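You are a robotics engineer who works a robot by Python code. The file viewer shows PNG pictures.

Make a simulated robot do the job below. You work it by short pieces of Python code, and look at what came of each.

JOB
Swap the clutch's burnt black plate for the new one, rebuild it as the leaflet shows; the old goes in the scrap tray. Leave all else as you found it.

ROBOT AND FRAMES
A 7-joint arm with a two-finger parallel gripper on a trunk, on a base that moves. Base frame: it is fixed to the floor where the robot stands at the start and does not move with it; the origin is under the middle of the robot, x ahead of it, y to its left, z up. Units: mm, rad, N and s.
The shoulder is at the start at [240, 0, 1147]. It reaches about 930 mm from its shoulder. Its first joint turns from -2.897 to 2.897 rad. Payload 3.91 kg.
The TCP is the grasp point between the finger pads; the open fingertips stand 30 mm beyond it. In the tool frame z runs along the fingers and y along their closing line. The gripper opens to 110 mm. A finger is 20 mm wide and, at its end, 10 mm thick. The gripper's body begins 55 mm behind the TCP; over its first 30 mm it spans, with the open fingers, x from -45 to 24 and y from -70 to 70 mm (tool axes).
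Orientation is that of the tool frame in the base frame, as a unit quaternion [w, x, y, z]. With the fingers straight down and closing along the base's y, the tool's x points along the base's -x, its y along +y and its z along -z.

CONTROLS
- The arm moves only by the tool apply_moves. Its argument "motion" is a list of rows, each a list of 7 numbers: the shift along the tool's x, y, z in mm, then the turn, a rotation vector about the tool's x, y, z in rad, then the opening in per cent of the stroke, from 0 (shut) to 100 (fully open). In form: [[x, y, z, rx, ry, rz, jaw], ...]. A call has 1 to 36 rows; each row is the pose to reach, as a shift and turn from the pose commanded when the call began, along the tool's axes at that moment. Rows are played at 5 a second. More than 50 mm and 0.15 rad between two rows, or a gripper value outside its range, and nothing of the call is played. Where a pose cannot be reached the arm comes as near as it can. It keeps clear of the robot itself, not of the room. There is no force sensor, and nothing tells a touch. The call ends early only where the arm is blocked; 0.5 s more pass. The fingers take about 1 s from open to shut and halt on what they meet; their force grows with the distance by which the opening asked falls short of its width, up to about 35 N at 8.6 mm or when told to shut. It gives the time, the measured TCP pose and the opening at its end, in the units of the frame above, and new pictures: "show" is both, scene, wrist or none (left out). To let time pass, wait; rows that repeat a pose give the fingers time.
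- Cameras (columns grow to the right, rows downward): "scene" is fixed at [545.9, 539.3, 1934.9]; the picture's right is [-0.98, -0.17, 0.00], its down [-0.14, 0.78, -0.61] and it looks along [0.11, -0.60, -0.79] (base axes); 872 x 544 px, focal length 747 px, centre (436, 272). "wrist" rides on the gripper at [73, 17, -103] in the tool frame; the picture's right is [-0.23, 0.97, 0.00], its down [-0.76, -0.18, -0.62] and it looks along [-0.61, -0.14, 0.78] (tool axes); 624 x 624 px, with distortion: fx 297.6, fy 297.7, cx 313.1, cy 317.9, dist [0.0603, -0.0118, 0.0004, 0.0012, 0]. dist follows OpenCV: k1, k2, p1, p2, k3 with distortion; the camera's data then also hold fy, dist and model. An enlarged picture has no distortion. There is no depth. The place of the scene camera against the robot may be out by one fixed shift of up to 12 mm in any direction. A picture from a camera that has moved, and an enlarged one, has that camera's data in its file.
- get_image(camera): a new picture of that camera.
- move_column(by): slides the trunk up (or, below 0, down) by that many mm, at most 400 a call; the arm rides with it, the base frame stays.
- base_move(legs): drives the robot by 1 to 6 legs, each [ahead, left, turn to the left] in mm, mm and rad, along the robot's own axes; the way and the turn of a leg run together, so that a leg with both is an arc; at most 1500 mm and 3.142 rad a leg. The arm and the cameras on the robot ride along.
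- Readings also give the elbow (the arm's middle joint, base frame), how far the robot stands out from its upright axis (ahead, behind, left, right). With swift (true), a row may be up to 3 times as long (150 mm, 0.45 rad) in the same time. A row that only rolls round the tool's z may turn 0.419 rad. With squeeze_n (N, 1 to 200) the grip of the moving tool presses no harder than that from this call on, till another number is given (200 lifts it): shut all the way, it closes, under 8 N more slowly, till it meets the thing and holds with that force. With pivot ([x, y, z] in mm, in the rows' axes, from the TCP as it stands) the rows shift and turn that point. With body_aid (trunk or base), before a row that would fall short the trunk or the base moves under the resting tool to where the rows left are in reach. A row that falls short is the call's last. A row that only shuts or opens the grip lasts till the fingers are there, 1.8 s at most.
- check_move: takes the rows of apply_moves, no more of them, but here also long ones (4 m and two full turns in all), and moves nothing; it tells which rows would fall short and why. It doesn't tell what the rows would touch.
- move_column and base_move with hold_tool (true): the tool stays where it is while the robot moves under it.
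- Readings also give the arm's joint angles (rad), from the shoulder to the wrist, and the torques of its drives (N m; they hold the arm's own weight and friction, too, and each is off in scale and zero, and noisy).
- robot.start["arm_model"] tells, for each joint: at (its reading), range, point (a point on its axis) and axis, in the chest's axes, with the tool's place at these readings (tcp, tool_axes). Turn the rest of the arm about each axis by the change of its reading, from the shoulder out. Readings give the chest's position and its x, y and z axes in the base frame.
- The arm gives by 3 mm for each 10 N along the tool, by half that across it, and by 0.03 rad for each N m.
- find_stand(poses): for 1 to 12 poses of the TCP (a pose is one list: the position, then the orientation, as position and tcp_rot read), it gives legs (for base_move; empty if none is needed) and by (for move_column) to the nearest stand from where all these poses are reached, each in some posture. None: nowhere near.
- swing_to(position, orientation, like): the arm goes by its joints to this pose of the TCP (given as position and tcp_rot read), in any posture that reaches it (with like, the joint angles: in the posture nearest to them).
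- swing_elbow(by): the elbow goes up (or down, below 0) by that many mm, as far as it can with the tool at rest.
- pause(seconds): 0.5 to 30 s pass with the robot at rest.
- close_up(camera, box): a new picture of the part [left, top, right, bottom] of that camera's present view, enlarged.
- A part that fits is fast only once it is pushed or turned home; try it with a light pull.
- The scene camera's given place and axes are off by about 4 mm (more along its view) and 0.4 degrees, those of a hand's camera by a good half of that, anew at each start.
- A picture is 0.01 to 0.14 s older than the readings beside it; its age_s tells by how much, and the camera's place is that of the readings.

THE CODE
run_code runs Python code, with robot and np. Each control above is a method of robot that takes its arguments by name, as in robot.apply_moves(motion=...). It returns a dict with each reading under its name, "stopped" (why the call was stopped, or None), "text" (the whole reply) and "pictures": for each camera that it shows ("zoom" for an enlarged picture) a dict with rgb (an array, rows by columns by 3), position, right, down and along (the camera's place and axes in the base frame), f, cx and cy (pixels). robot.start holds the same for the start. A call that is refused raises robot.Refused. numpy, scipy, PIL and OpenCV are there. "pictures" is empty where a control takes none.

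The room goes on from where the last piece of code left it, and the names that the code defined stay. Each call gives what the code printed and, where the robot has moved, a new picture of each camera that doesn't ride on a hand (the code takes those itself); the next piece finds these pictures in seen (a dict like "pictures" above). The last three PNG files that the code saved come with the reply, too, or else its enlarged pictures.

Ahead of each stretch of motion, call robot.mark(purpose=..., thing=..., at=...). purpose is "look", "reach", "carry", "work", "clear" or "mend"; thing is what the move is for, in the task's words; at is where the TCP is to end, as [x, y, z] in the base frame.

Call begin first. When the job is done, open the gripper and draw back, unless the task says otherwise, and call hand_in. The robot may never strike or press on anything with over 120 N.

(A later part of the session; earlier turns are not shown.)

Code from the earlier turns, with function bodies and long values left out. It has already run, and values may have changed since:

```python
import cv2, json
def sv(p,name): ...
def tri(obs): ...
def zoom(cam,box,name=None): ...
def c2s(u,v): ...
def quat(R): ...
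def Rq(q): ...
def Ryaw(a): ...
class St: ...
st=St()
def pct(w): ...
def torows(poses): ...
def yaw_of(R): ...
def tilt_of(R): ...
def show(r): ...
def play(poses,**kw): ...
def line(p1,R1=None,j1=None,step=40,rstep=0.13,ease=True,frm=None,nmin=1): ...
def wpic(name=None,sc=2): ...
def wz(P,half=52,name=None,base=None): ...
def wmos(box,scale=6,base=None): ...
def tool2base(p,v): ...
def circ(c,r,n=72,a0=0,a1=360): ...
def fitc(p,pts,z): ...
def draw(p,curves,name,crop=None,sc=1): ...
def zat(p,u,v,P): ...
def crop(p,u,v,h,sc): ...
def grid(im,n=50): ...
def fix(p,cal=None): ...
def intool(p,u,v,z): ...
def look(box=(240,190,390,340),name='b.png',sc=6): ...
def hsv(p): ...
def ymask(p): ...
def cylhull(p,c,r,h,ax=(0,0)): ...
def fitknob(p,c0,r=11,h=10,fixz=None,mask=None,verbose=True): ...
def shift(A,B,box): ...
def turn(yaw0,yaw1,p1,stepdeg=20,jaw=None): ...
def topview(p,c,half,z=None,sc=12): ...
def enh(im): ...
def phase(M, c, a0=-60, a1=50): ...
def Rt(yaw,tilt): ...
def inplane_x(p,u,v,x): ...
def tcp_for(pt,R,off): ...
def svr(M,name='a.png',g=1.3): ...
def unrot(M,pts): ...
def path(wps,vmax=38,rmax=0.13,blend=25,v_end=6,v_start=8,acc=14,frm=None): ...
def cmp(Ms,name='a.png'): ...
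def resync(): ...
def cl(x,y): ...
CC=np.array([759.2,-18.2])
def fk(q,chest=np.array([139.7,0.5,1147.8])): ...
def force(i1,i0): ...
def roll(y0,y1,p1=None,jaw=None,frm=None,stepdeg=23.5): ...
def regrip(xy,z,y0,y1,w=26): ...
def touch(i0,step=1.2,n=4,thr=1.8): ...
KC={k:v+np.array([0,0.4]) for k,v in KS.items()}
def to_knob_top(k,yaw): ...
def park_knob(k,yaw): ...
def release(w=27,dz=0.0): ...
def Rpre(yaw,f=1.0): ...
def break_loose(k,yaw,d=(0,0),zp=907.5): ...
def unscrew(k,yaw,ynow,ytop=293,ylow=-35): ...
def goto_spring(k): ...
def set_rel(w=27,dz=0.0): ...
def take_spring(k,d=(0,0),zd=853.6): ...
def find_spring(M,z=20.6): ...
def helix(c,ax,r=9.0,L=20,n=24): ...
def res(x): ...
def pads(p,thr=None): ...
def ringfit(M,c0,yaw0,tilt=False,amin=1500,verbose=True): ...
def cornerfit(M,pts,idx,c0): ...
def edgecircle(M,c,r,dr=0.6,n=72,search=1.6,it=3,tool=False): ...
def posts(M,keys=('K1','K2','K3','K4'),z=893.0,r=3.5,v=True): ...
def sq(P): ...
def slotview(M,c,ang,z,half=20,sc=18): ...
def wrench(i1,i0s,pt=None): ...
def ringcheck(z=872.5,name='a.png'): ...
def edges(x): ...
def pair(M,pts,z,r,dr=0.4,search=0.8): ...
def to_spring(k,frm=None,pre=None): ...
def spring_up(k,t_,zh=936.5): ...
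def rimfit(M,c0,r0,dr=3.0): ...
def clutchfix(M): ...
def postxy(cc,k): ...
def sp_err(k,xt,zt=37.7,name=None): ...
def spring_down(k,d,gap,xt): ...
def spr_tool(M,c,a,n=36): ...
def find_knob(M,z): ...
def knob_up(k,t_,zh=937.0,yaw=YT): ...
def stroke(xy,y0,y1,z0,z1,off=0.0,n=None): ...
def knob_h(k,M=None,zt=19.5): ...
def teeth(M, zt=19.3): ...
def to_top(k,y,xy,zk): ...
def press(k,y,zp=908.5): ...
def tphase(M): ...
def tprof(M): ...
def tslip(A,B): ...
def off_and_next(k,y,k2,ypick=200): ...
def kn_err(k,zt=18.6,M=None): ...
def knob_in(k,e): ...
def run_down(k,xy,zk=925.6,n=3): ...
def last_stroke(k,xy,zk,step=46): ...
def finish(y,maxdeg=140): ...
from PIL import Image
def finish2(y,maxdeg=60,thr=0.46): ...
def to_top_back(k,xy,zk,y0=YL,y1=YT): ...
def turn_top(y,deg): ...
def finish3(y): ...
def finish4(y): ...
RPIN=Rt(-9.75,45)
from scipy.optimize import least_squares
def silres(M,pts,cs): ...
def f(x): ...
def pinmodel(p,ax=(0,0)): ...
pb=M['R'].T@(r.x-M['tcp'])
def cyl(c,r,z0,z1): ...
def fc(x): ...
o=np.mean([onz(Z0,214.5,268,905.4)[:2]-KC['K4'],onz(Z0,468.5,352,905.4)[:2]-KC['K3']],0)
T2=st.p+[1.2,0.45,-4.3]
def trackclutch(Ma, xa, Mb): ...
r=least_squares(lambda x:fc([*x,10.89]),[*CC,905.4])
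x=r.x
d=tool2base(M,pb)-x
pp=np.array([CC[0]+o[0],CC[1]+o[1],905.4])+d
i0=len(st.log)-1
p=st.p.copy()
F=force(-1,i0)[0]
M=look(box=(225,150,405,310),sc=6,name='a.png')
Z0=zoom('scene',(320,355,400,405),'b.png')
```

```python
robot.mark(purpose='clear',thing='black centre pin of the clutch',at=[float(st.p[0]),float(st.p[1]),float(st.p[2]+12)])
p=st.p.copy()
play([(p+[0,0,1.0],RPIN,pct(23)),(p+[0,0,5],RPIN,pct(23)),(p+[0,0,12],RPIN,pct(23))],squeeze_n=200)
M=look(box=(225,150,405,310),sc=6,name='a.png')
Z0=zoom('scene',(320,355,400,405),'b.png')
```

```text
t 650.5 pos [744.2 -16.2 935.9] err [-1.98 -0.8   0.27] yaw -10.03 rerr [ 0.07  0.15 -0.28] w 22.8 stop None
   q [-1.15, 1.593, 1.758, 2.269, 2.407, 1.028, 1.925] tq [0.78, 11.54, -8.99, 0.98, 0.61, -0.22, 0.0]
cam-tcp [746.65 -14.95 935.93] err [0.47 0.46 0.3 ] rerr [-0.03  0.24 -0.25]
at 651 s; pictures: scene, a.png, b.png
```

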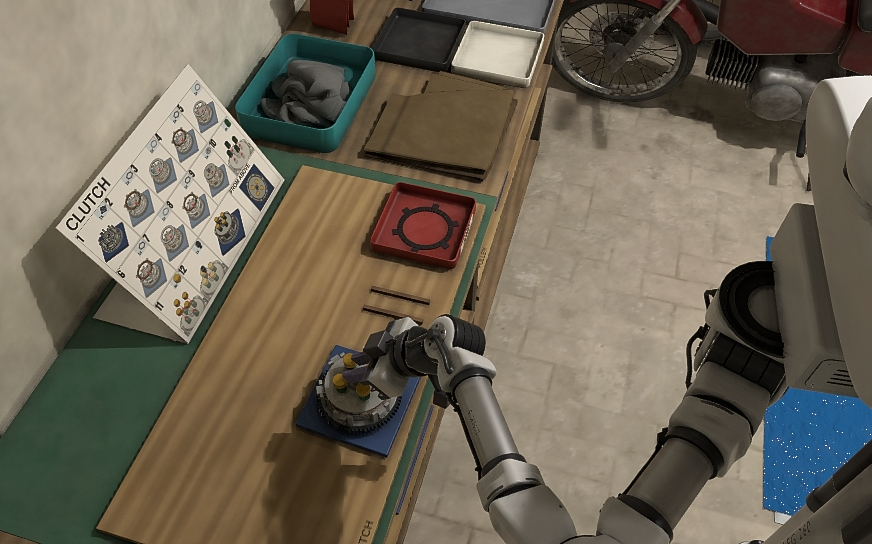

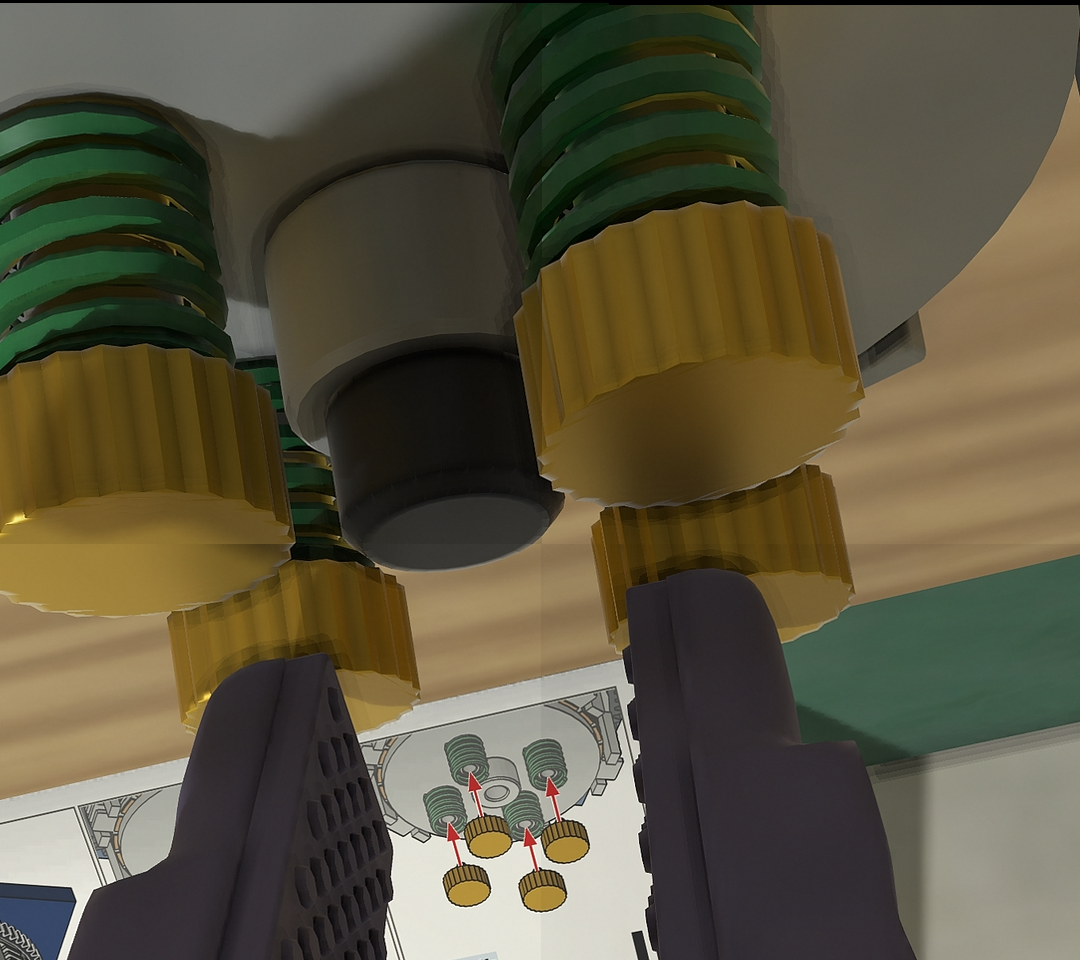

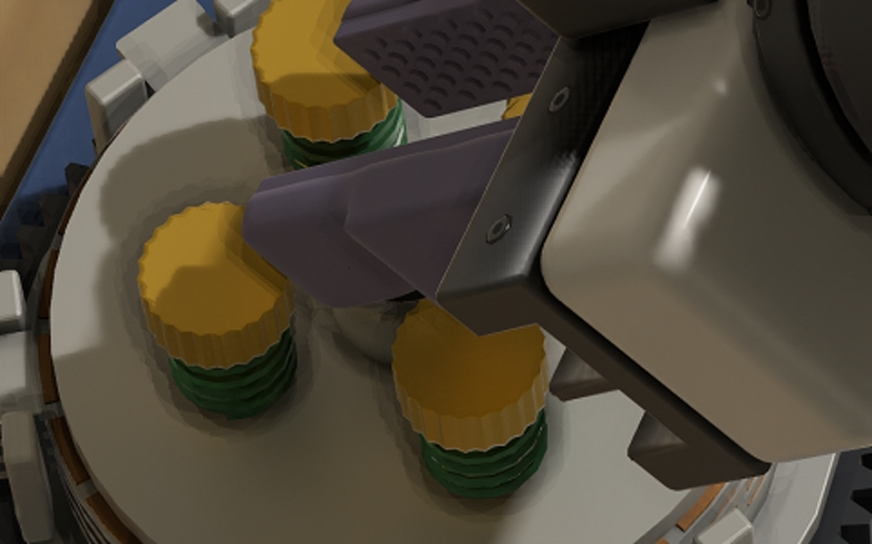

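```python
pts={'K3':[(863,393),(832,238),(514,322),(538,458),(670,506),(715,202)],
     'K2':[(293,543),(267,395),(122,617),(123,345)],
     'K1':[(167,620),(183,720),(312,560)],
     'K4':[(855,590),(832,480),(591,530)]}
r=least_squares(lambda x:fc([*x,10.89]),[*CC,905.4]);x=r.x;print(x.round(2))
head=np.array([(470,570),(510,559),(400,565)],float)
rr=least_squares(lambda z:silres(M,head,pinmodel([x[0],x[1],z[0]])[3:]),[876.]);print('pin top under knob tops',(x[2]-rr.x[0]-24).round(2),rr.fun.round(1))
draw(M,pinmodel([x[0],x[1],rr.x[0]])[3:]+[circ([x[0],x[1],x[2]-16.3],11.2)],'a.png',crop=(250,280,620,620),sc=3)
```

```text
[760.36 -17.63 905.74]
pin top under knob tops 5.25 [ 2.1  2.9 -5.2]
at 651 s; pictures: a.png
```

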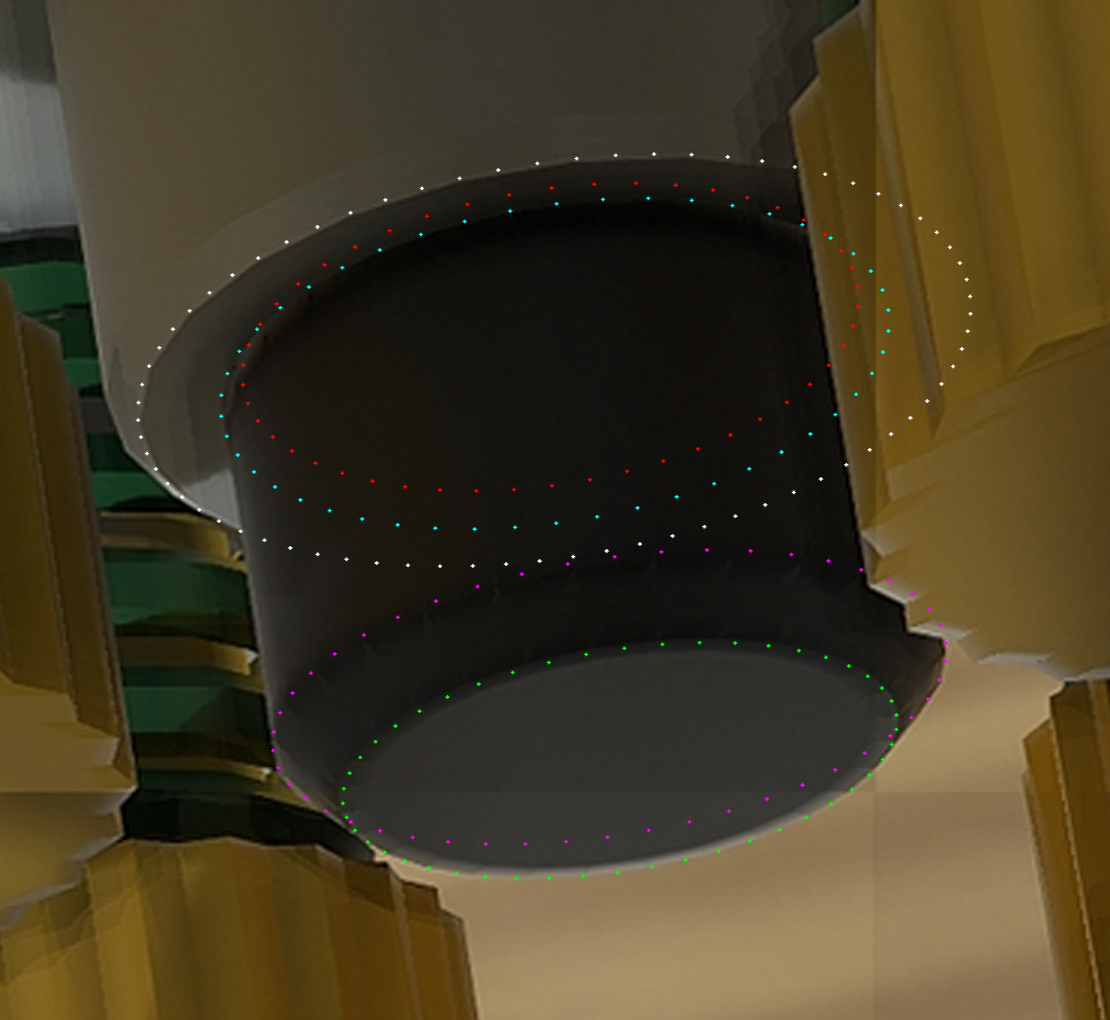

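```python
p=st.p.copy();E=np.array([650.,-5,1050])
robot.mark(purpose='clear',thing='clutch',at=[*map(float,E)])
ps=path([(p+[-4,0,30],None,pct(30)),(E,None,80.0)],vmax=36,blend=20,acc=10,v_start=9,v_end=5)
print(robot.check_move(motion=torows(ps))['text'][:100])
play(ps)
Z1=zoom('scene',(290,335,430,465),'a.png')
Z2=zoom('scene',(355,170,495,335),'b.png')
W=wpic();sv(W,'c.png')
```

```text
every row is in reach
t 652.4 pos [ 651.4   -6.1 1050.2] err [ 1.4 -1.1  0.2] yaw -10.04 rerr [ 0.05 -0.1  -0.29] w 87.6 stop None
   q [-1.381, 1.766, 1.426, 2.56, 2.07, 1.122, 1.927] tq [0.72, 8.71, -7.11, -2.07, 0.7, -0.34, 0.02]
at 652 s; pictures: scene, a.png, b.png, c.png
```

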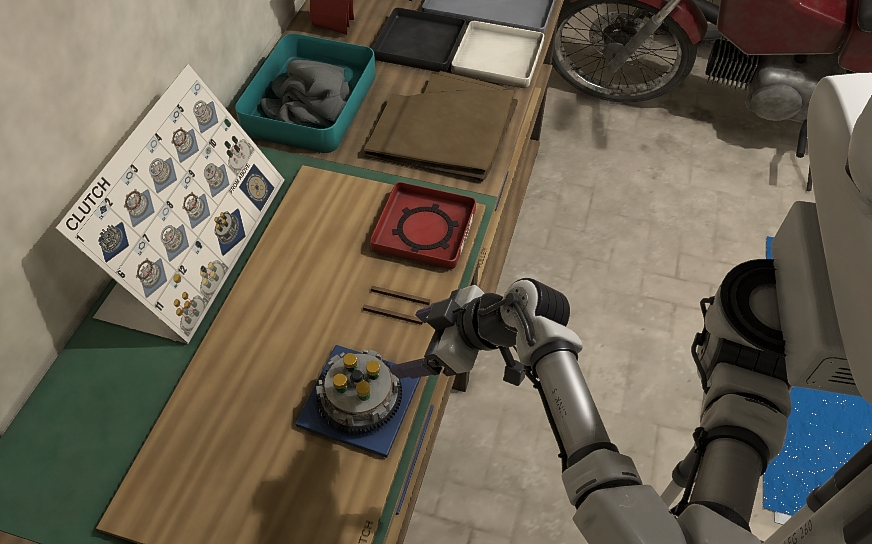

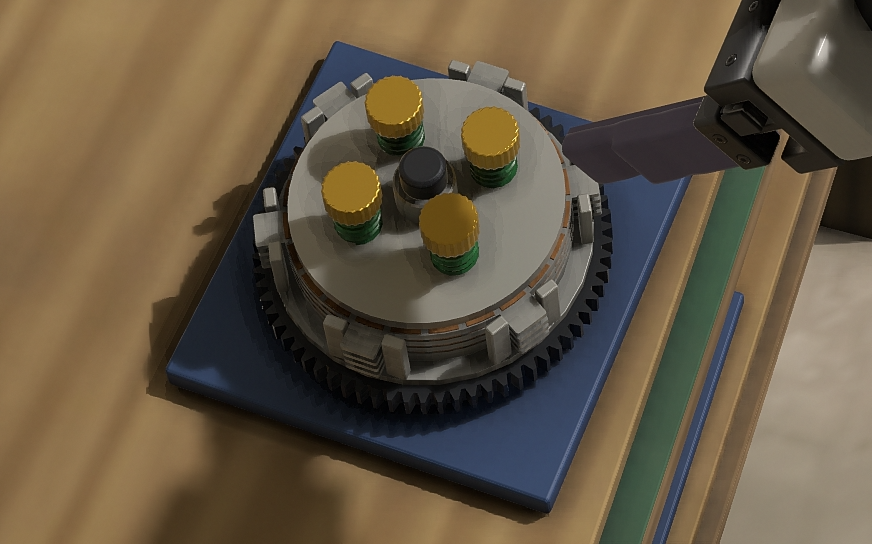

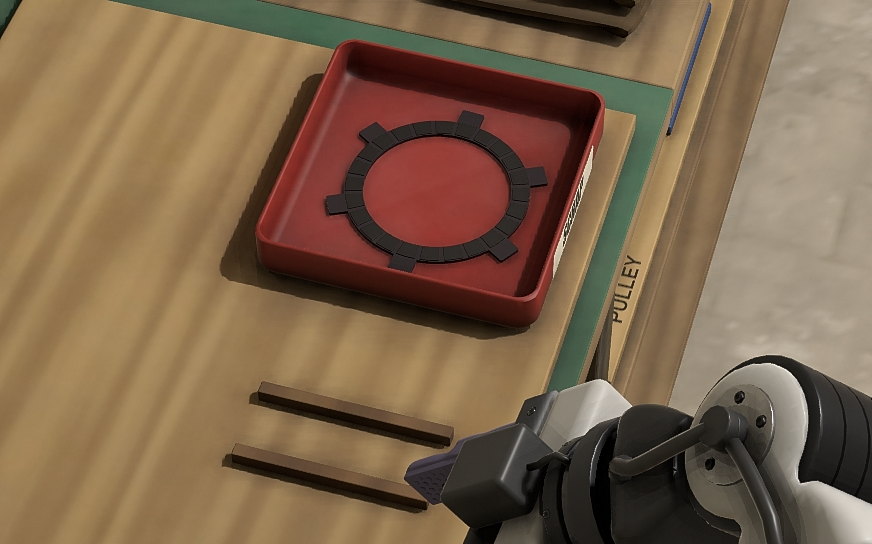

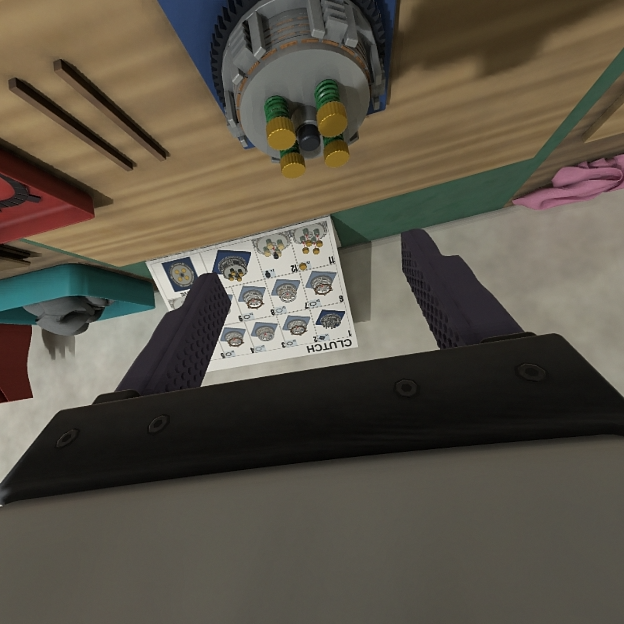

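```python
s0=robot.start['pictures']['scene']['rgb'].astype(np.uint8);s1=robot.get_image(camera='scene')['pictures']['scene']['rgb'].astype(np.uint8)
d=np.abs(cv2.GaussianBlur(s0,(3,3),0).astype(int)-cv2.GaussianBlur(s1,(3,3),0).astype(int)).max(2)
Image.fromarray(np.vstack([s0,s1,np.repeat(np.clip(d*4,0,255).astype(np.uint8)[...,None],3,2)])).save('a.png')
Mw=fix(wmos((190,0,410,190),5,wpic()));Image.fromarray(Mw['rgb'][::-1,::-1]).save('b.png')
zoom('scene',(150,130,290,345),'c.png');
```

```text
at 652 s; pictures: a.png, b.png, c.png
```

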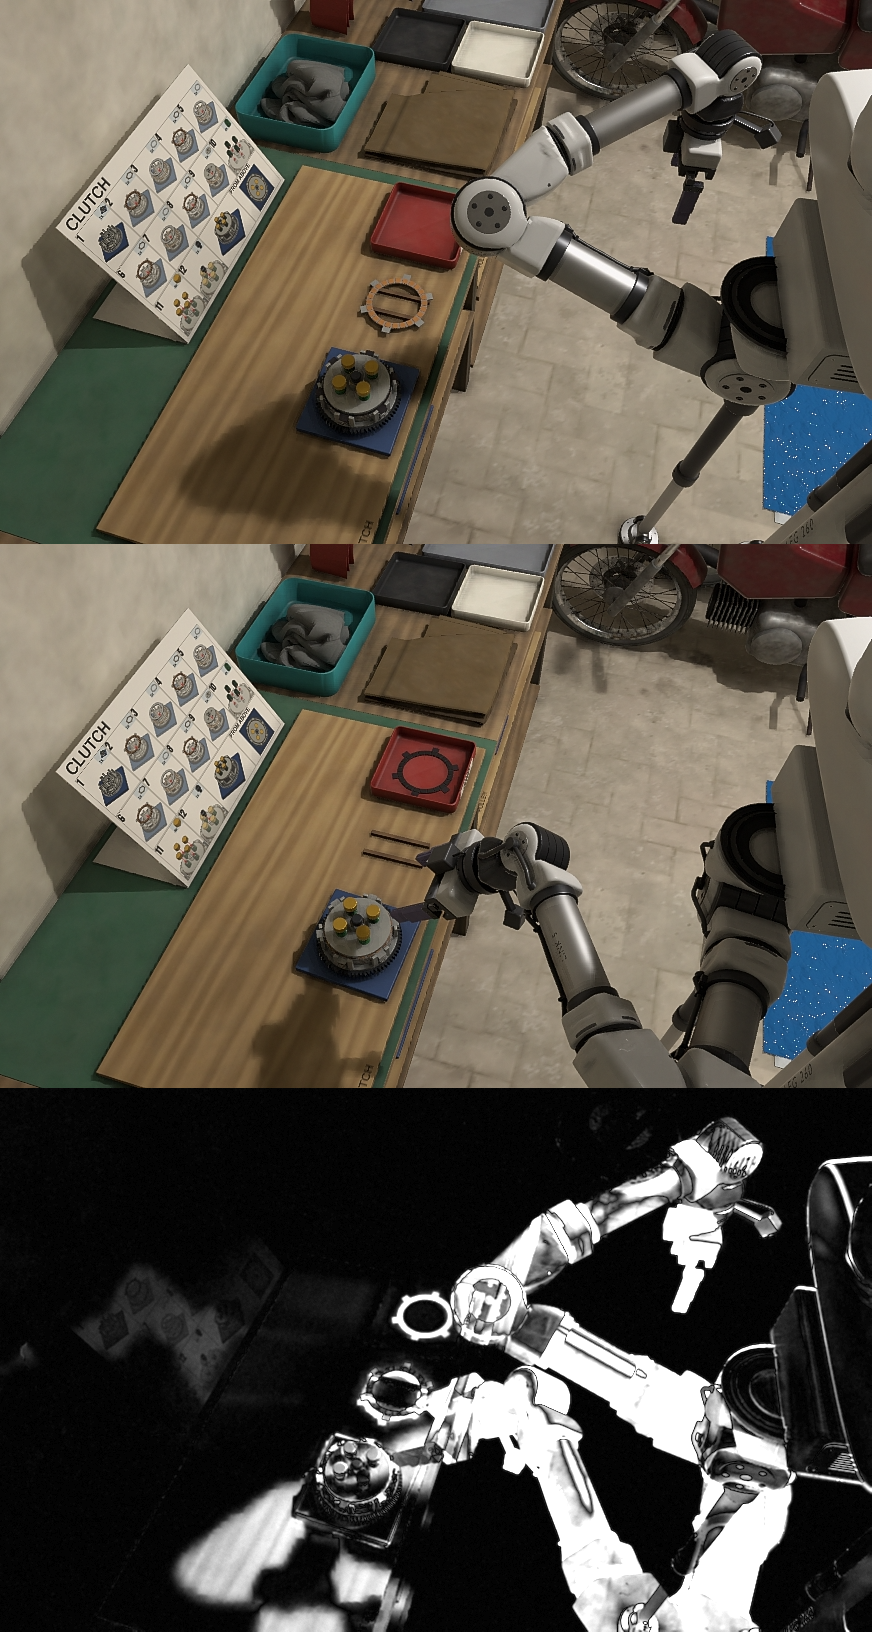

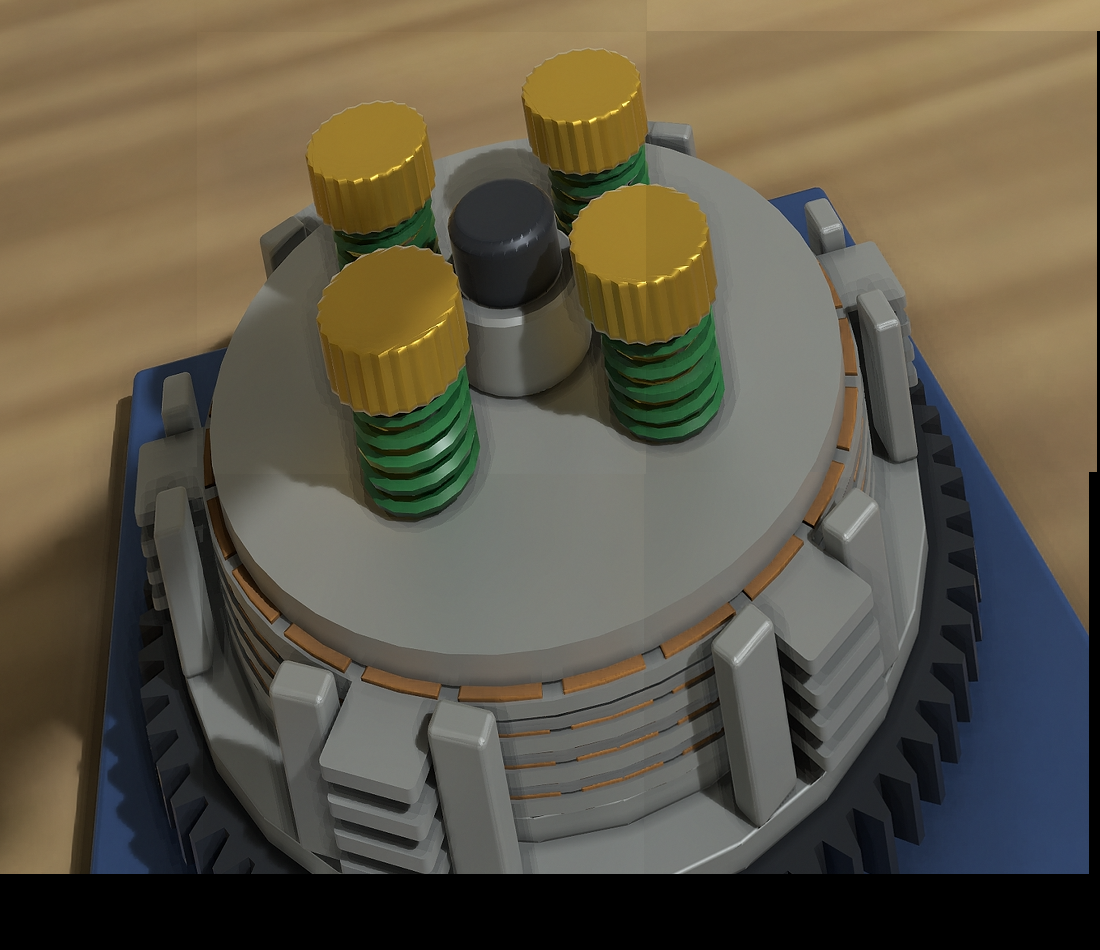

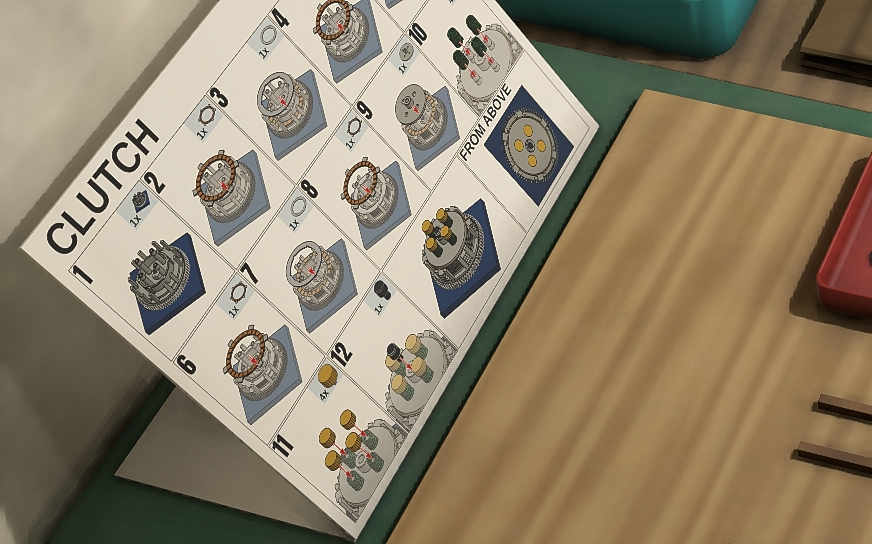

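Request:
hand_in()

```text
Handed in.
```

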